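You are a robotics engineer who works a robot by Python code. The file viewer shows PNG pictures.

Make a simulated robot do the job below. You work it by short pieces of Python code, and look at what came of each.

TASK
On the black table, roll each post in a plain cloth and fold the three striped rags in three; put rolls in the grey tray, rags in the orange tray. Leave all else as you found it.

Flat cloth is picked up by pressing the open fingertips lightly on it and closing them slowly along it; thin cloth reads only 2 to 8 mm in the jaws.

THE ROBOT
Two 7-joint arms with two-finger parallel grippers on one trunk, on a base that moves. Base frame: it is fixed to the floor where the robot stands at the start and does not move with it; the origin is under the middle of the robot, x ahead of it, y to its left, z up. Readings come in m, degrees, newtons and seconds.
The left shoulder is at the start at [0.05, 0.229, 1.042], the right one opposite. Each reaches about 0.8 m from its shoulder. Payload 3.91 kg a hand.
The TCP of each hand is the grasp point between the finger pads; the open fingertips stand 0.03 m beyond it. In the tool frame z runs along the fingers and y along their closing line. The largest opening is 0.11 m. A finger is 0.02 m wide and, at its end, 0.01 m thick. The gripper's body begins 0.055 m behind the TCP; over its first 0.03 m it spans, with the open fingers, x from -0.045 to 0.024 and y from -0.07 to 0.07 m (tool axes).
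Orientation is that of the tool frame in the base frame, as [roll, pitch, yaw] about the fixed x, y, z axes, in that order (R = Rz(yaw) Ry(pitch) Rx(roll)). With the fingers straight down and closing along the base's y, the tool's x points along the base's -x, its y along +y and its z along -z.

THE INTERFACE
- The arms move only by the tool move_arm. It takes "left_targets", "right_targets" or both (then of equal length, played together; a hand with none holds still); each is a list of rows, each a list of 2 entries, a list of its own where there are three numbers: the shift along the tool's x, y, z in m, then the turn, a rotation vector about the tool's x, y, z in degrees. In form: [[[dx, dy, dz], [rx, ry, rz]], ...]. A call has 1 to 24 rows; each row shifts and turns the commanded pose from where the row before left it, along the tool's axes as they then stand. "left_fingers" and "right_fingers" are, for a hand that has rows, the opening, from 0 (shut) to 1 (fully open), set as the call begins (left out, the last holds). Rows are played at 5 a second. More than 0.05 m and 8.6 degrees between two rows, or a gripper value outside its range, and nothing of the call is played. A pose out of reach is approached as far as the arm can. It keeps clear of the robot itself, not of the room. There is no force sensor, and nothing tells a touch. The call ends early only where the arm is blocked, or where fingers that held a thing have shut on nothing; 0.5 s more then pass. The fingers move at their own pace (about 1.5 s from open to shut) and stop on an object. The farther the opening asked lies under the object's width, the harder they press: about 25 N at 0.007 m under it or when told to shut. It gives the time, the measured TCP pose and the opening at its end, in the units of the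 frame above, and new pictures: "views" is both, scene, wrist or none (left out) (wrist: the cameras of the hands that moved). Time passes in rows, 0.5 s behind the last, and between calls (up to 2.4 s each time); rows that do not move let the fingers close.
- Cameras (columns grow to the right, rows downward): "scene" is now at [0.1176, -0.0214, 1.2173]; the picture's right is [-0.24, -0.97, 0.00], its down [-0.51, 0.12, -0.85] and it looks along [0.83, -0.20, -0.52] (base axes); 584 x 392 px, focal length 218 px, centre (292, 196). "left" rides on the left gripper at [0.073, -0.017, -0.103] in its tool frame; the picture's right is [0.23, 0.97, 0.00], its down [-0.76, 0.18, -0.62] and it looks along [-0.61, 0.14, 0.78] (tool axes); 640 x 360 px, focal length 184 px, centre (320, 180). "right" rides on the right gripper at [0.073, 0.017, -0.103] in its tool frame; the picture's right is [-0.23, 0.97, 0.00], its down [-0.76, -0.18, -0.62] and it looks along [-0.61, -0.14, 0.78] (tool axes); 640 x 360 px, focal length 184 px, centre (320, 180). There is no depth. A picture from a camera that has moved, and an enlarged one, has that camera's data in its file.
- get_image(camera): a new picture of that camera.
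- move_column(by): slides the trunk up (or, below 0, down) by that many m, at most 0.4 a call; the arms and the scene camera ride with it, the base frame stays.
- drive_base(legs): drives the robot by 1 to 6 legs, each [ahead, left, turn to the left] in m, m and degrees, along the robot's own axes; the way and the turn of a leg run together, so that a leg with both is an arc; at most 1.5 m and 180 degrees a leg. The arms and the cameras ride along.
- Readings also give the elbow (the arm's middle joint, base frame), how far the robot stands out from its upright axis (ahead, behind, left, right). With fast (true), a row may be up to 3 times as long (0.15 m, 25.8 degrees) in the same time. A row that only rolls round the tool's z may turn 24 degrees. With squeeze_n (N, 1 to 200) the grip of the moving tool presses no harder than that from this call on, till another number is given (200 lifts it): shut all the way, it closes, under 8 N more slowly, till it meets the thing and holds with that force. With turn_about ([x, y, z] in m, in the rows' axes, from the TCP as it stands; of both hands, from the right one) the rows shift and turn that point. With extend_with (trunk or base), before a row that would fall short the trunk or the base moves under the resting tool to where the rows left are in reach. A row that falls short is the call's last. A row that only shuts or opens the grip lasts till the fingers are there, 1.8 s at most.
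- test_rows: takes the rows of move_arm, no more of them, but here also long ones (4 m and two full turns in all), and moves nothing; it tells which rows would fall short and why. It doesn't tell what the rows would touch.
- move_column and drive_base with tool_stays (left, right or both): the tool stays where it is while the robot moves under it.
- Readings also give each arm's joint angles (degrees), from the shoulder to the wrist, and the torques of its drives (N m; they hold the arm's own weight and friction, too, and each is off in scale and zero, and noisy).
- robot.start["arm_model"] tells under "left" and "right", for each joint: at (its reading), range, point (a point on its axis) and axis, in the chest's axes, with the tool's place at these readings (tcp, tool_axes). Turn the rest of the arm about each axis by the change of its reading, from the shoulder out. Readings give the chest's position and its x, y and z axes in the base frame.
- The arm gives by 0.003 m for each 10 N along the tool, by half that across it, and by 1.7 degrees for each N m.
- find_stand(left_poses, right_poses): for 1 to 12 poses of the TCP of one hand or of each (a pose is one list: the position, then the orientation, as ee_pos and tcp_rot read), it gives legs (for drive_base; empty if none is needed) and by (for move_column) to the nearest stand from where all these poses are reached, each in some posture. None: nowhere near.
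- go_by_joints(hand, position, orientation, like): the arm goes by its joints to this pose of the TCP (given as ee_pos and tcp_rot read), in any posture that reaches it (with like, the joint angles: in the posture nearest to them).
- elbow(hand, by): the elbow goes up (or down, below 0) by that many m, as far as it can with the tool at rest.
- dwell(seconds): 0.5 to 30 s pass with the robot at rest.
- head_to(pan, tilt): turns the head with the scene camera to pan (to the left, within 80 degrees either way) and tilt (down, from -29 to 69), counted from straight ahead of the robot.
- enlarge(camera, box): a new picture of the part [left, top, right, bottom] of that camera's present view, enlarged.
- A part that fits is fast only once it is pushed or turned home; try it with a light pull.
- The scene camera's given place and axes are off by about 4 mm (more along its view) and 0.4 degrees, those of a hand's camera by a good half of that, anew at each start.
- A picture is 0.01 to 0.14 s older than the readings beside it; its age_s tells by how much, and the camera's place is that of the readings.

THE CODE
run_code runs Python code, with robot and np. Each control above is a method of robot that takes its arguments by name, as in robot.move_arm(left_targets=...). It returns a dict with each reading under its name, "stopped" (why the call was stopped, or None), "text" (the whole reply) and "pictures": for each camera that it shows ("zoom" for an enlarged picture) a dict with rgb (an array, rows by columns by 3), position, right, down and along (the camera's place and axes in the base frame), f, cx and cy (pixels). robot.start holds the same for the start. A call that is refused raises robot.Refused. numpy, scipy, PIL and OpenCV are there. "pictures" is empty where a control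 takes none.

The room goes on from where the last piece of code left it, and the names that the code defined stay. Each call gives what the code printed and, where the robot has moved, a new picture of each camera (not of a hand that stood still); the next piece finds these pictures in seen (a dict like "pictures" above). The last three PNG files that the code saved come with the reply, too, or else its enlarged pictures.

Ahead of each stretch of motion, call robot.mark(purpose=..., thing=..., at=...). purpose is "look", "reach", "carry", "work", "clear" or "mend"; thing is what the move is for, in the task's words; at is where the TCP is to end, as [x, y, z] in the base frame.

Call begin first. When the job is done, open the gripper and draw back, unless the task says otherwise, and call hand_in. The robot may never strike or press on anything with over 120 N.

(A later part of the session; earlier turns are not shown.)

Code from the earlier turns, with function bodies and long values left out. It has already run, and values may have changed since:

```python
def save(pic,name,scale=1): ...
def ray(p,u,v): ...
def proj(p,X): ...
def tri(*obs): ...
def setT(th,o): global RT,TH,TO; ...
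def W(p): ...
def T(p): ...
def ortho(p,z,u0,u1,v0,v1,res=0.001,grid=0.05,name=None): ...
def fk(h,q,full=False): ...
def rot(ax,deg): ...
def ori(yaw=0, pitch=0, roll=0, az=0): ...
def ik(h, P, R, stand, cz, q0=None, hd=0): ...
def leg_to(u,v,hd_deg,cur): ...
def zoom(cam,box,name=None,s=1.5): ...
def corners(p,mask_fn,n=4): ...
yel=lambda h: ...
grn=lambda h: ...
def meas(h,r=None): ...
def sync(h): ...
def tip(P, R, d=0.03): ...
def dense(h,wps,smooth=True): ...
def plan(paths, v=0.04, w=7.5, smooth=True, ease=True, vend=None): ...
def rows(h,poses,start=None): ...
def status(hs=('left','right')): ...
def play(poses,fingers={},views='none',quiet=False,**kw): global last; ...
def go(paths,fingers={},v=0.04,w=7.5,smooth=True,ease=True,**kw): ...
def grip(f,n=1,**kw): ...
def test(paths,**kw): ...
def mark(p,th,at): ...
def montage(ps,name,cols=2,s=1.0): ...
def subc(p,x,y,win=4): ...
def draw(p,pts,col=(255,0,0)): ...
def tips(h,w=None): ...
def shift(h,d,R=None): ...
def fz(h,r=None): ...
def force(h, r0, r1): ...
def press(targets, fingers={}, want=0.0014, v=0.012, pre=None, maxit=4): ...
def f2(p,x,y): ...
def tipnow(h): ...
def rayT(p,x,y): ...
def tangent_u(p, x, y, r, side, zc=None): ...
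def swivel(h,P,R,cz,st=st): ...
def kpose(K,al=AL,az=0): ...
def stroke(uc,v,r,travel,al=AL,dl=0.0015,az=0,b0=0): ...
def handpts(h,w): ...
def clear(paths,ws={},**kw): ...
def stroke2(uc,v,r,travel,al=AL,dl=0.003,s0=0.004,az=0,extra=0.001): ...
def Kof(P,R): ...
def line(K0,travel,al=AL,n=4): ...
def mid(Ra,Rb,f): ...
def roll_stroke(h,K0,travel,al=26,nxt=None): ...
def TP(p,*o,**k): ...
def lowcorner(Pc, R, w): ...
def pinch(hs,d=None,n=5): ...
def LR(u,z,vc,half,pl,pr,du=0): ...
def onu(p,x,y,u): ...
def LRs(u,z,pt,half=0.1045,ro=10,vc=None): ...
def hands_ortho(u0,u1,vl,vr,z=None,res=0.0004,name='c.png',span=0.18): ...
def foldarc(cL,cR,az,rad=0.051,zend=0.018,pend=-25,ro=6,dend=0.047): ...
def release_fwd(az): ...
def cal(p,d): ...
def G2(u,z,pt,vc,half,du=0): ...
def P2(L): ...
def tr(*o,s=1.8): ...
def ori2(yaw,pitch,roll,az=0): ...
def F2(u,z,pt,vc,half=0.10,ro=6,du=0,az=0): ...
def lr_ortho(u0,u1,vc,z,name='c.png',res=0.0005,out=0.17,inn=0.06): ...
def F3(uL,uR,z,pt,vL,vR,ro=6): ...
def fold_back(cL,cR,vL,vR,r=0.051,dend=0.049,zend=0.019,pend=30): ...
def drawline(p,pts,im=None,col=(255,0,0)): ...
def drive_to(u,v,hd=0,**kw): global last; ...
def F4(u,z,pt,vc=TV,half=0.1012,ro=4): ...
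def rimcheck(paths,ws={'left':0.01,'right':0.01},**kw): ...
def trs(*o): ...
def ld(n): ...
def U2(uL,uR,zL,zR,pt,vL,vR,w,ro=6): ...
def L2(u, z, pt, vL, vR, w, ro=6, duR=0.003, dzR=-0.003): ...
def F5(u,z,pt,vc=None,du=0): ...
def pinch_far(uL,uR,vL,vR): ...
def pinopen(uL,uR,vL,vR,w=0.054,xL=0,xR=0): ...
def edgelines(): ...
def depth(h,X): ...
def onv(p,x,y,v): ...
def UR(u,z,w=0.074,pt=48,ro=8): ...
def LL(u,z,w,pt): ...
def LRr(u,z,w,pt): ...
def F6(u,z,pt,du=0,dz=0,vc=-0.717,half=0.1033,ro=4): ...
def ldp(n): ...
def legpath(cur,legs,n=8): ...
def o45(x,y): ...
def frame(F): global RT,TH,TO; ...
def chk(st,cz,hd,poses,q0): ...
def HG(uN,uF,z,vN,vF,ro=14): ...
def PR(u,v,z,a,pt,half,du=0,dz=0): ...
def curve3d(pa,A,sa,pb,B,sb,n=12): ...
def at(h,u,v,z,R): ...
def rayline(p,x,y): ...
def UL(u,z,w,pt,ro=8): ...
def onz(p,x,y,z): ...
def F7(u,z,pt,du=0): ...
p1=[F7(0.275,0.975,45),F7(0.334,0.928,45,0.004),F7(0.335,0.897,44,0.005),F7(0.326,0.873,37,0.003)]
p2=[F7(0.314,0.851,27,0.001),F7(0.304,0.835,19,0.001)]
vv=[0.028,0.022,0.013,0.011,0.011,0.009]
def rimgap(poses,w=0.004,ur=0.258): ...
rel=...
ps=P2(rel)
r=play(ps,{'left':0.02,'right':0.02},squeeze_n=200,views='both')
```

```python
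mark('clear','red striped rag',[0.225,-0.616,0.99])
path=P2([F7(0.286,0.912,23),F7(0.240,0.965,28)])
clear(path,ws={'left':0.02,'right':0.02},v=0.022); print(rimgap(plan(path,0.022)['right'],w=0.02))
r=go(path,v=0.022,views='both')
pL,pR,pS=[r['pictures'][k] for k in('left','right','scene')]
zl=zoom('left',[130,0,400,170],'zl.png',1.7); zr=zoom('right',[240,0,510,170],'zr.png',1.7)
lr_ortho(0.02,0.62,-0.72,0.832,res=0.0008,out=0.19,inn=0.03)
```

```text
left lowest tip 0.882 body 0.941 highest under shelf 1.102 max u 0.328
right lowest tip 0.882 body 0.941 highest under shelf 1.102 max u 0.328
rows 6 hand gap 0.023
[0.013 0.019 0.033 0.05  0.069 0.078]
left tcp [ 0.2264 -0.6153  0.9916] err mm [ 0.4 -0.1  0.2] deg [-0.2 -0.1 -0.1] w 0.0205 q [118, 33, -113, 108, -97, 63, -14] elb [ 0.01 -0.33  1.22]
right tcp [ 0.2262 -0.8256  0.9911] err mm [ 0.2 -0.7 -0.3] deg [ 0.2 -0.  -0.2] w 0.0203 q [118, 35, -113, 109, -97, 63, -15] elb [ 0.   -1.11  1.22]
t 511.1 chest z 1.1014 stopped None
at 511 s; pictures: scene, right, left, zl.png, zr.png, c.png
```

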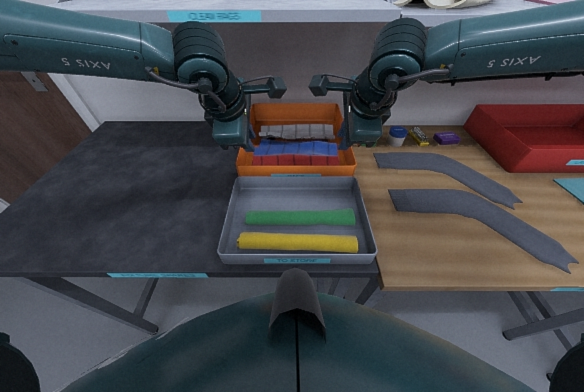

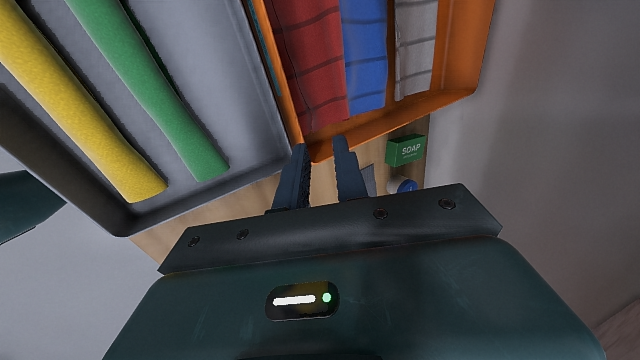

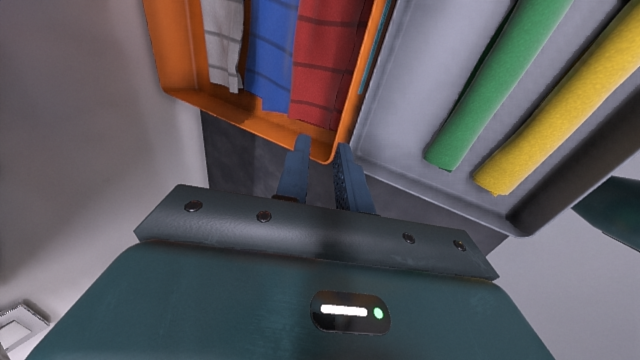

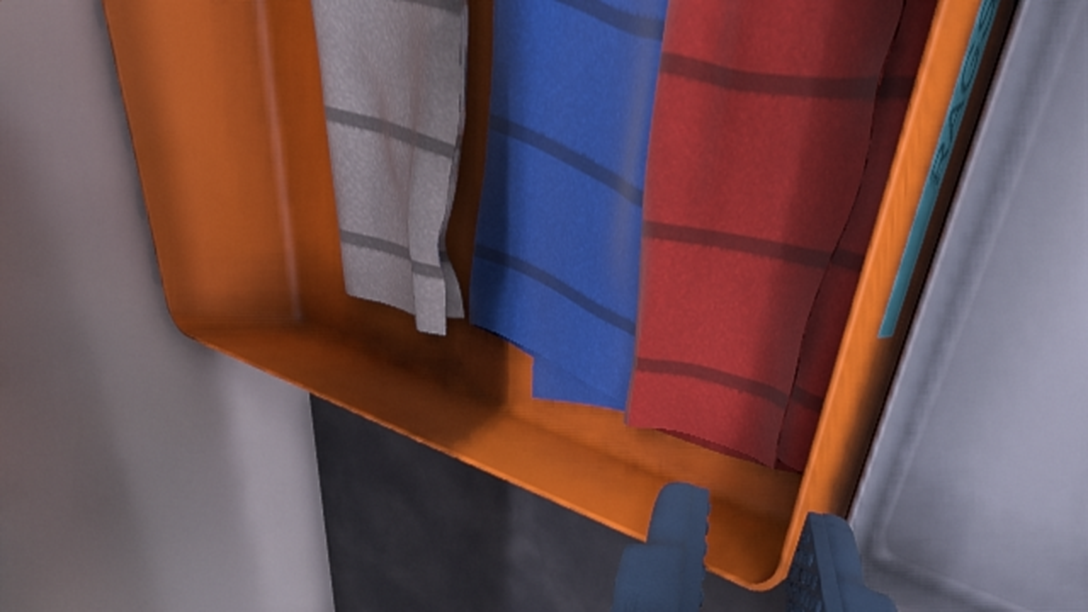

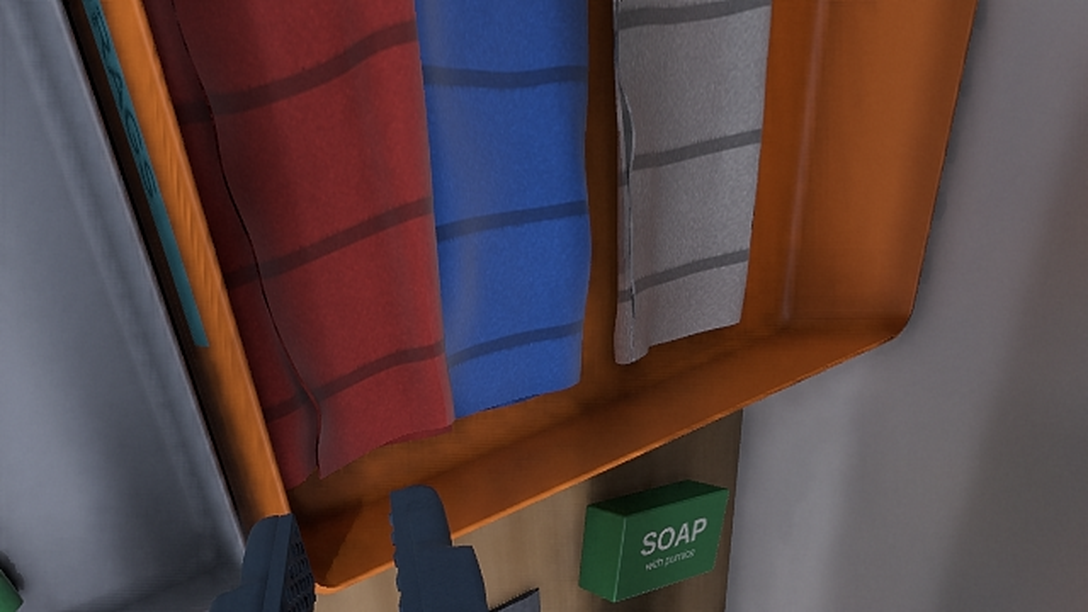

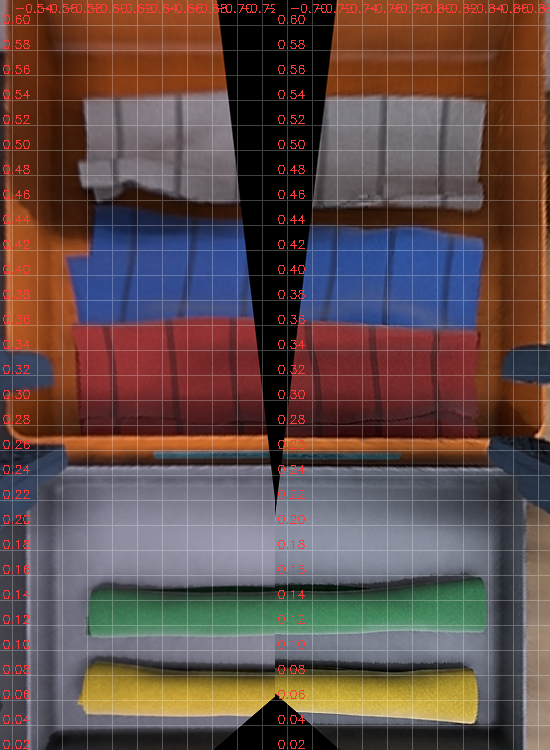

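```python
status()
zl=zoom('left',[195,20,275,110],'zl.png',1.5)
zr=zoom('right',[365,0,455,115],'zr.png',1.5)
zS=zoom('scene',[245,110,350,180],'zS.png',2)
```

```text
left tcp [ 0.2264 -0.6153  0.9916] err mm [ 0.4 -0.1  0.2] deg [-0.2 -0.1 -0.1] w 0.0205 q [118, 33, -113, 108, -97, 63, -14] elb [ 0.01 -0.33  1.22]
right tcp [ 0.2262 -0.8256  0.9911] err mm [ 0.2 -0.7 -0.3] deg [ 0.2 -0.  -0.2] w 0.0203 q [118, 35, -113, 109, -97, 63, -15] elb [ 0.   -1.11  1.22]
t 511.1 chest z 1.1014 stopped None
at 511 s; pictures: zl.png, zr.png, zS.png
```

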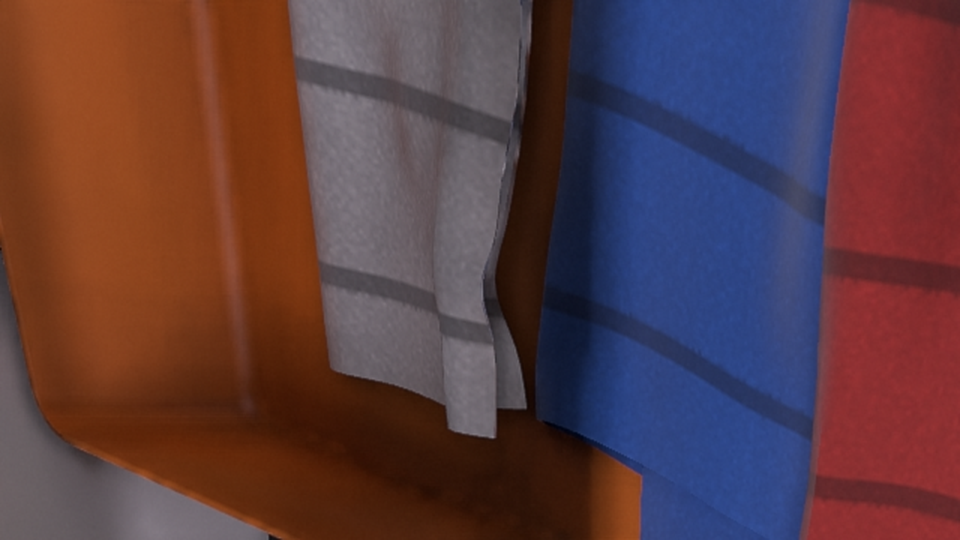

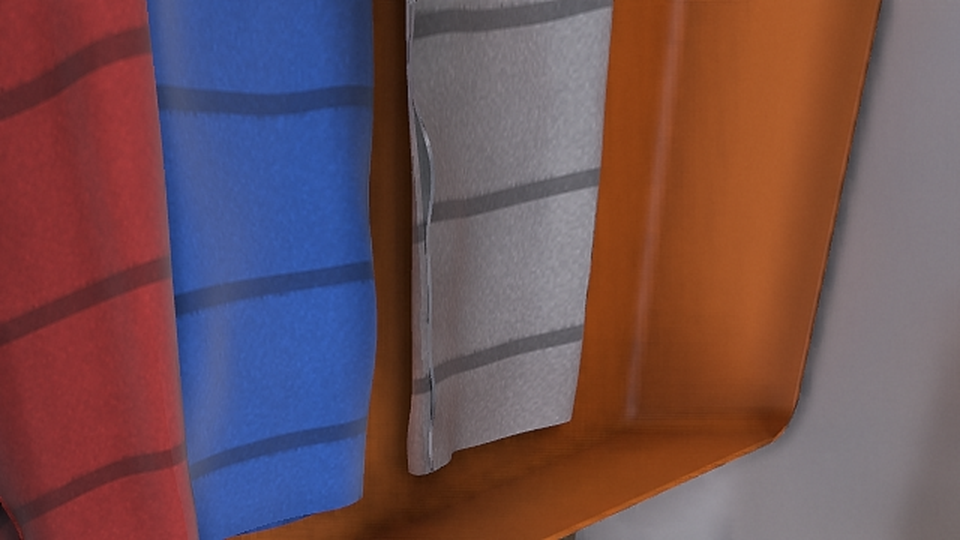

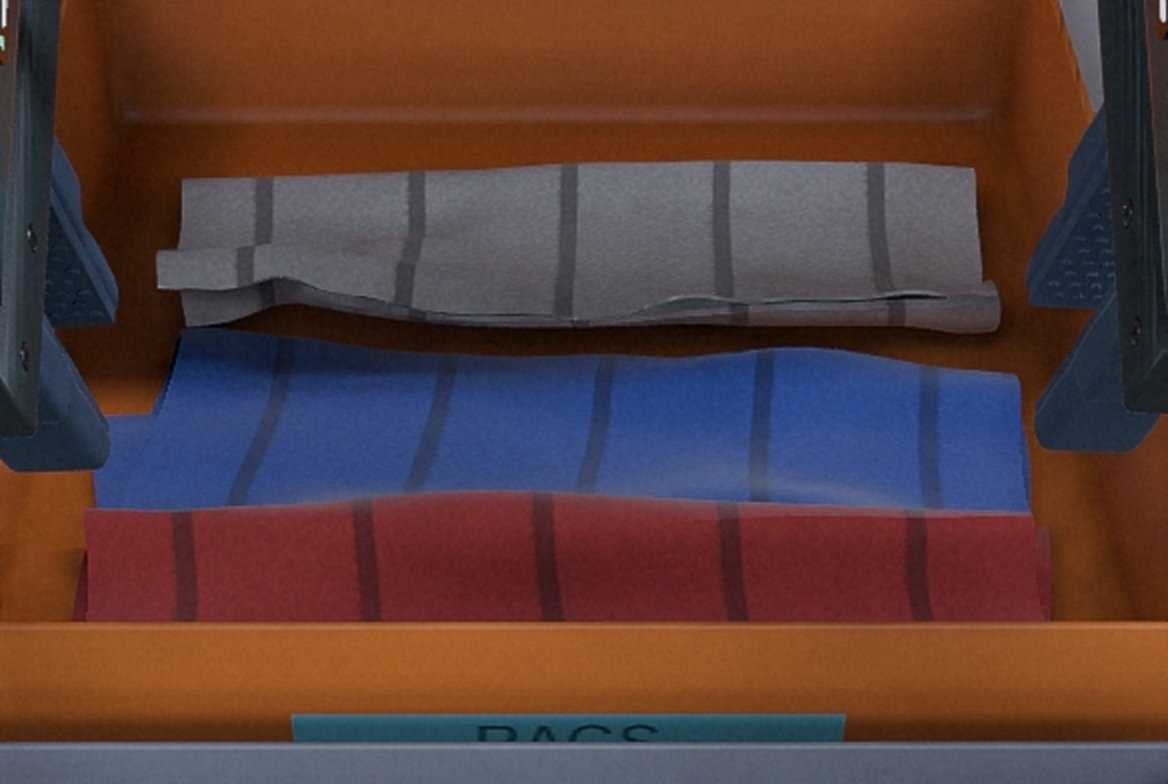

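```python
zl=zoom('left',[400,60,620,220],'zl.png',1.5)
zr=zoom('right',[30,60,260,230],'zr.png',1.5)
zS=zoom('scene',[210,170,385,275],'zS.png',2)
```

```text
at 511 s; pictures: zl.png, zr.png, zS.png
```

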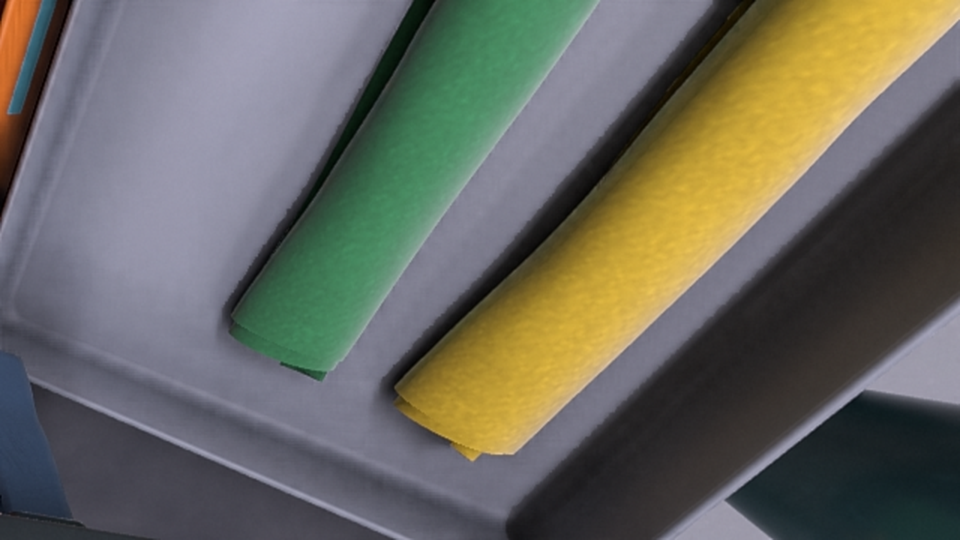

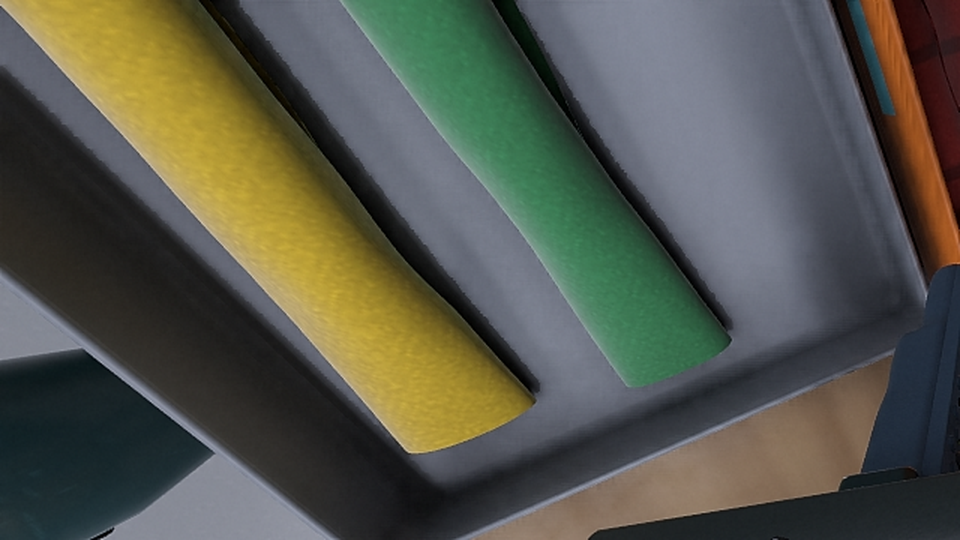

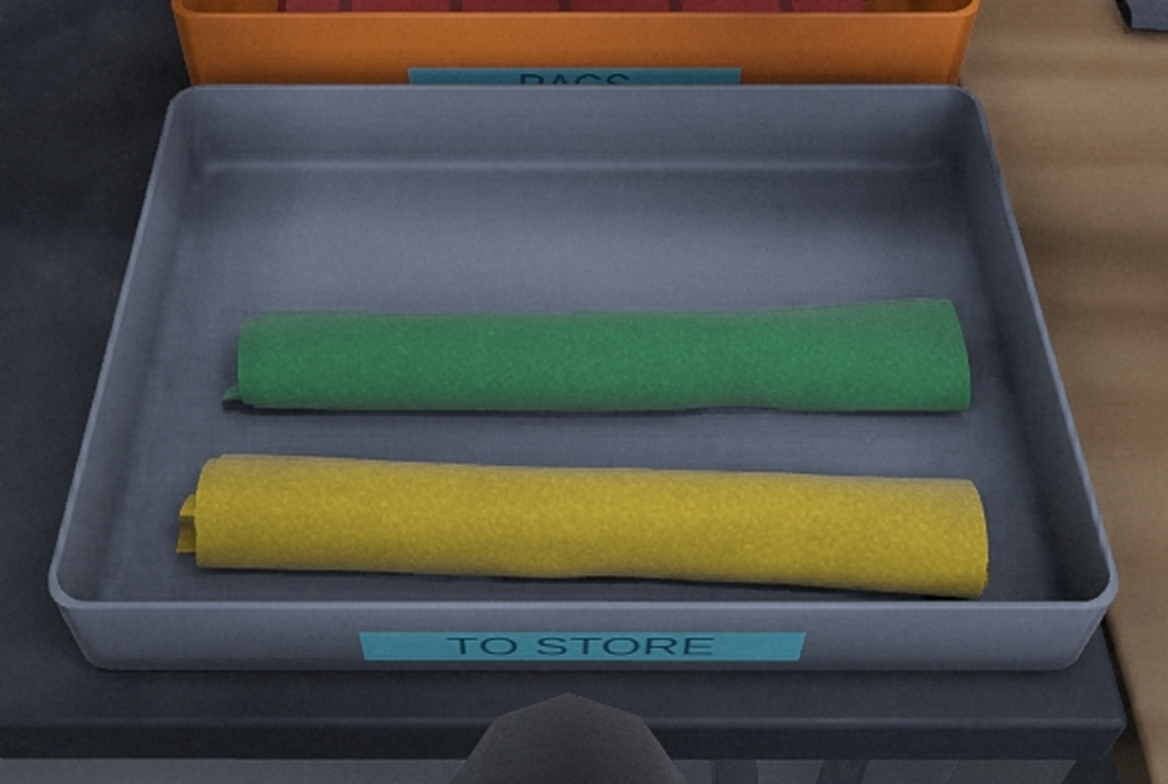

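```python
path=P2([F3(0.15,0.15,1.04,30,-0.575,-0.865,5)])
test(path,v=0.03); clear(path,ws={'left':0.11,'right':0.11},v=0.03)
mark('clear','red striped rag',[0.135,-0.573,1.066])
r=go(path,{'left':0.11,'right':0.11},v=0.028,views='both')
pS=r['pictures']['scene']
zS=zoom('scene',[150,70,450,290],'zS.png',1.8)
```

```text
6 rows: every row is in reach
left lowest tip 0.942 body 1.013 highest under shelf 1.02 max u 0.288
right lowest tip 0.942 body 1.013 highest under shelf 1.02 max u 0.288
rows 6 hand gap 0.033
left tcp [ 0.1355 -0.5728  1.0663] err mm [ 0.4 -0.4  0.4] deg [-0.1 -0.   0. ] w 0.1095 q [132, 46, -109, 126, -88, 72, -12] elb [-0.06 -0.27  1.25]
right tcp [ 0.134  -0.8687  1.0659] err mm [-1.1 -1.1  0. ] deg [ 0.1 -0.1 -0. ] w 0.1098 q [132, 49, -109, 127, -88, 73, -14] elb [-0.07 -1.17  1.24]
t 512.8 chest z 1.1016 stopped None
at 513 s; pictures: scene, right, left, zS.png
```

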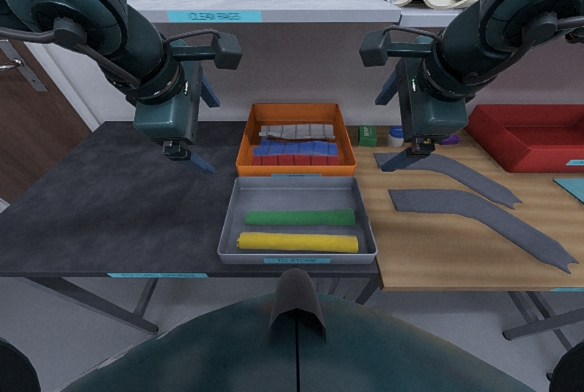

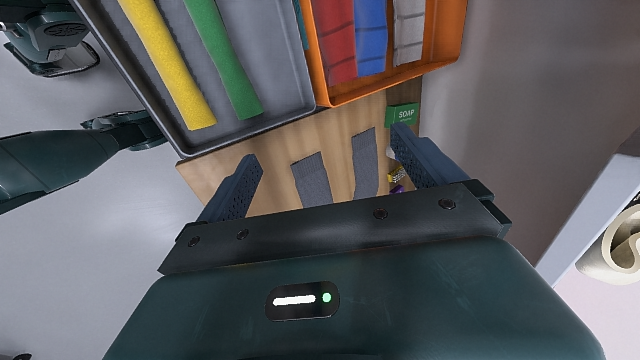

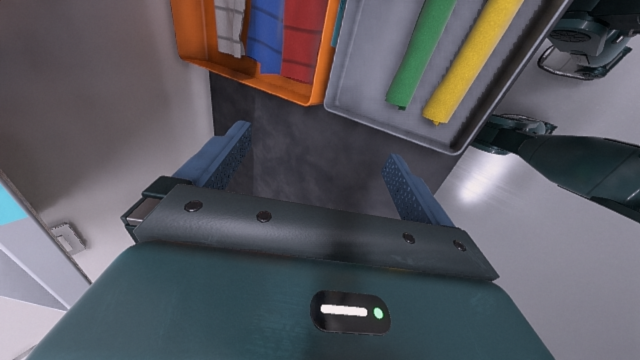

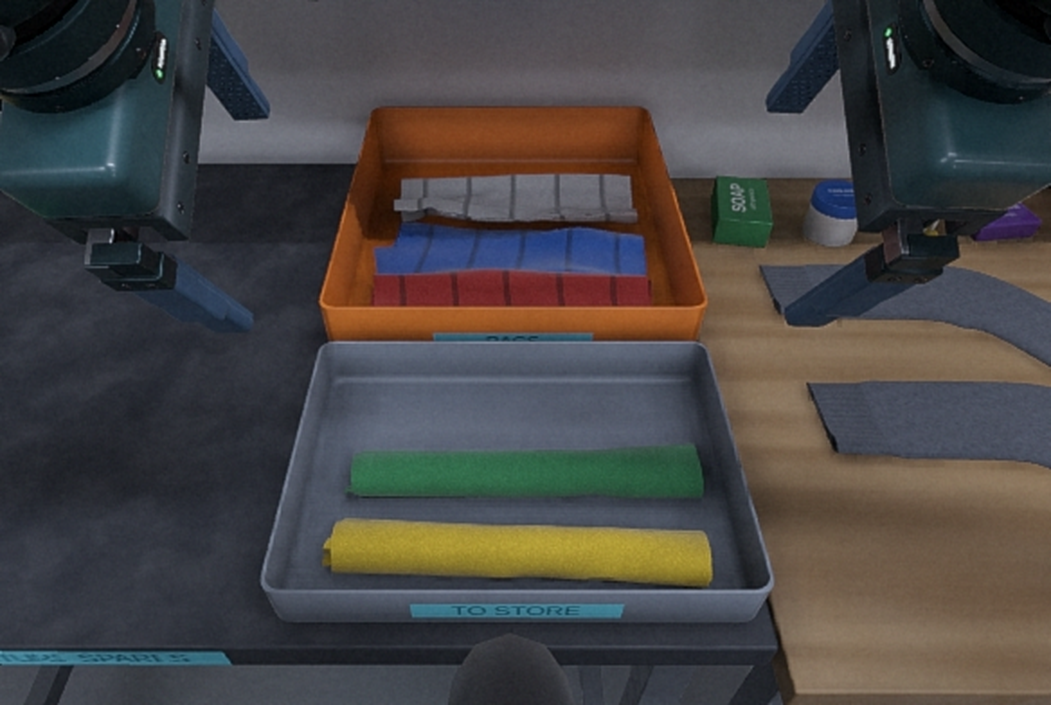

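Request:
hand_in()

```text
Handed in.
```

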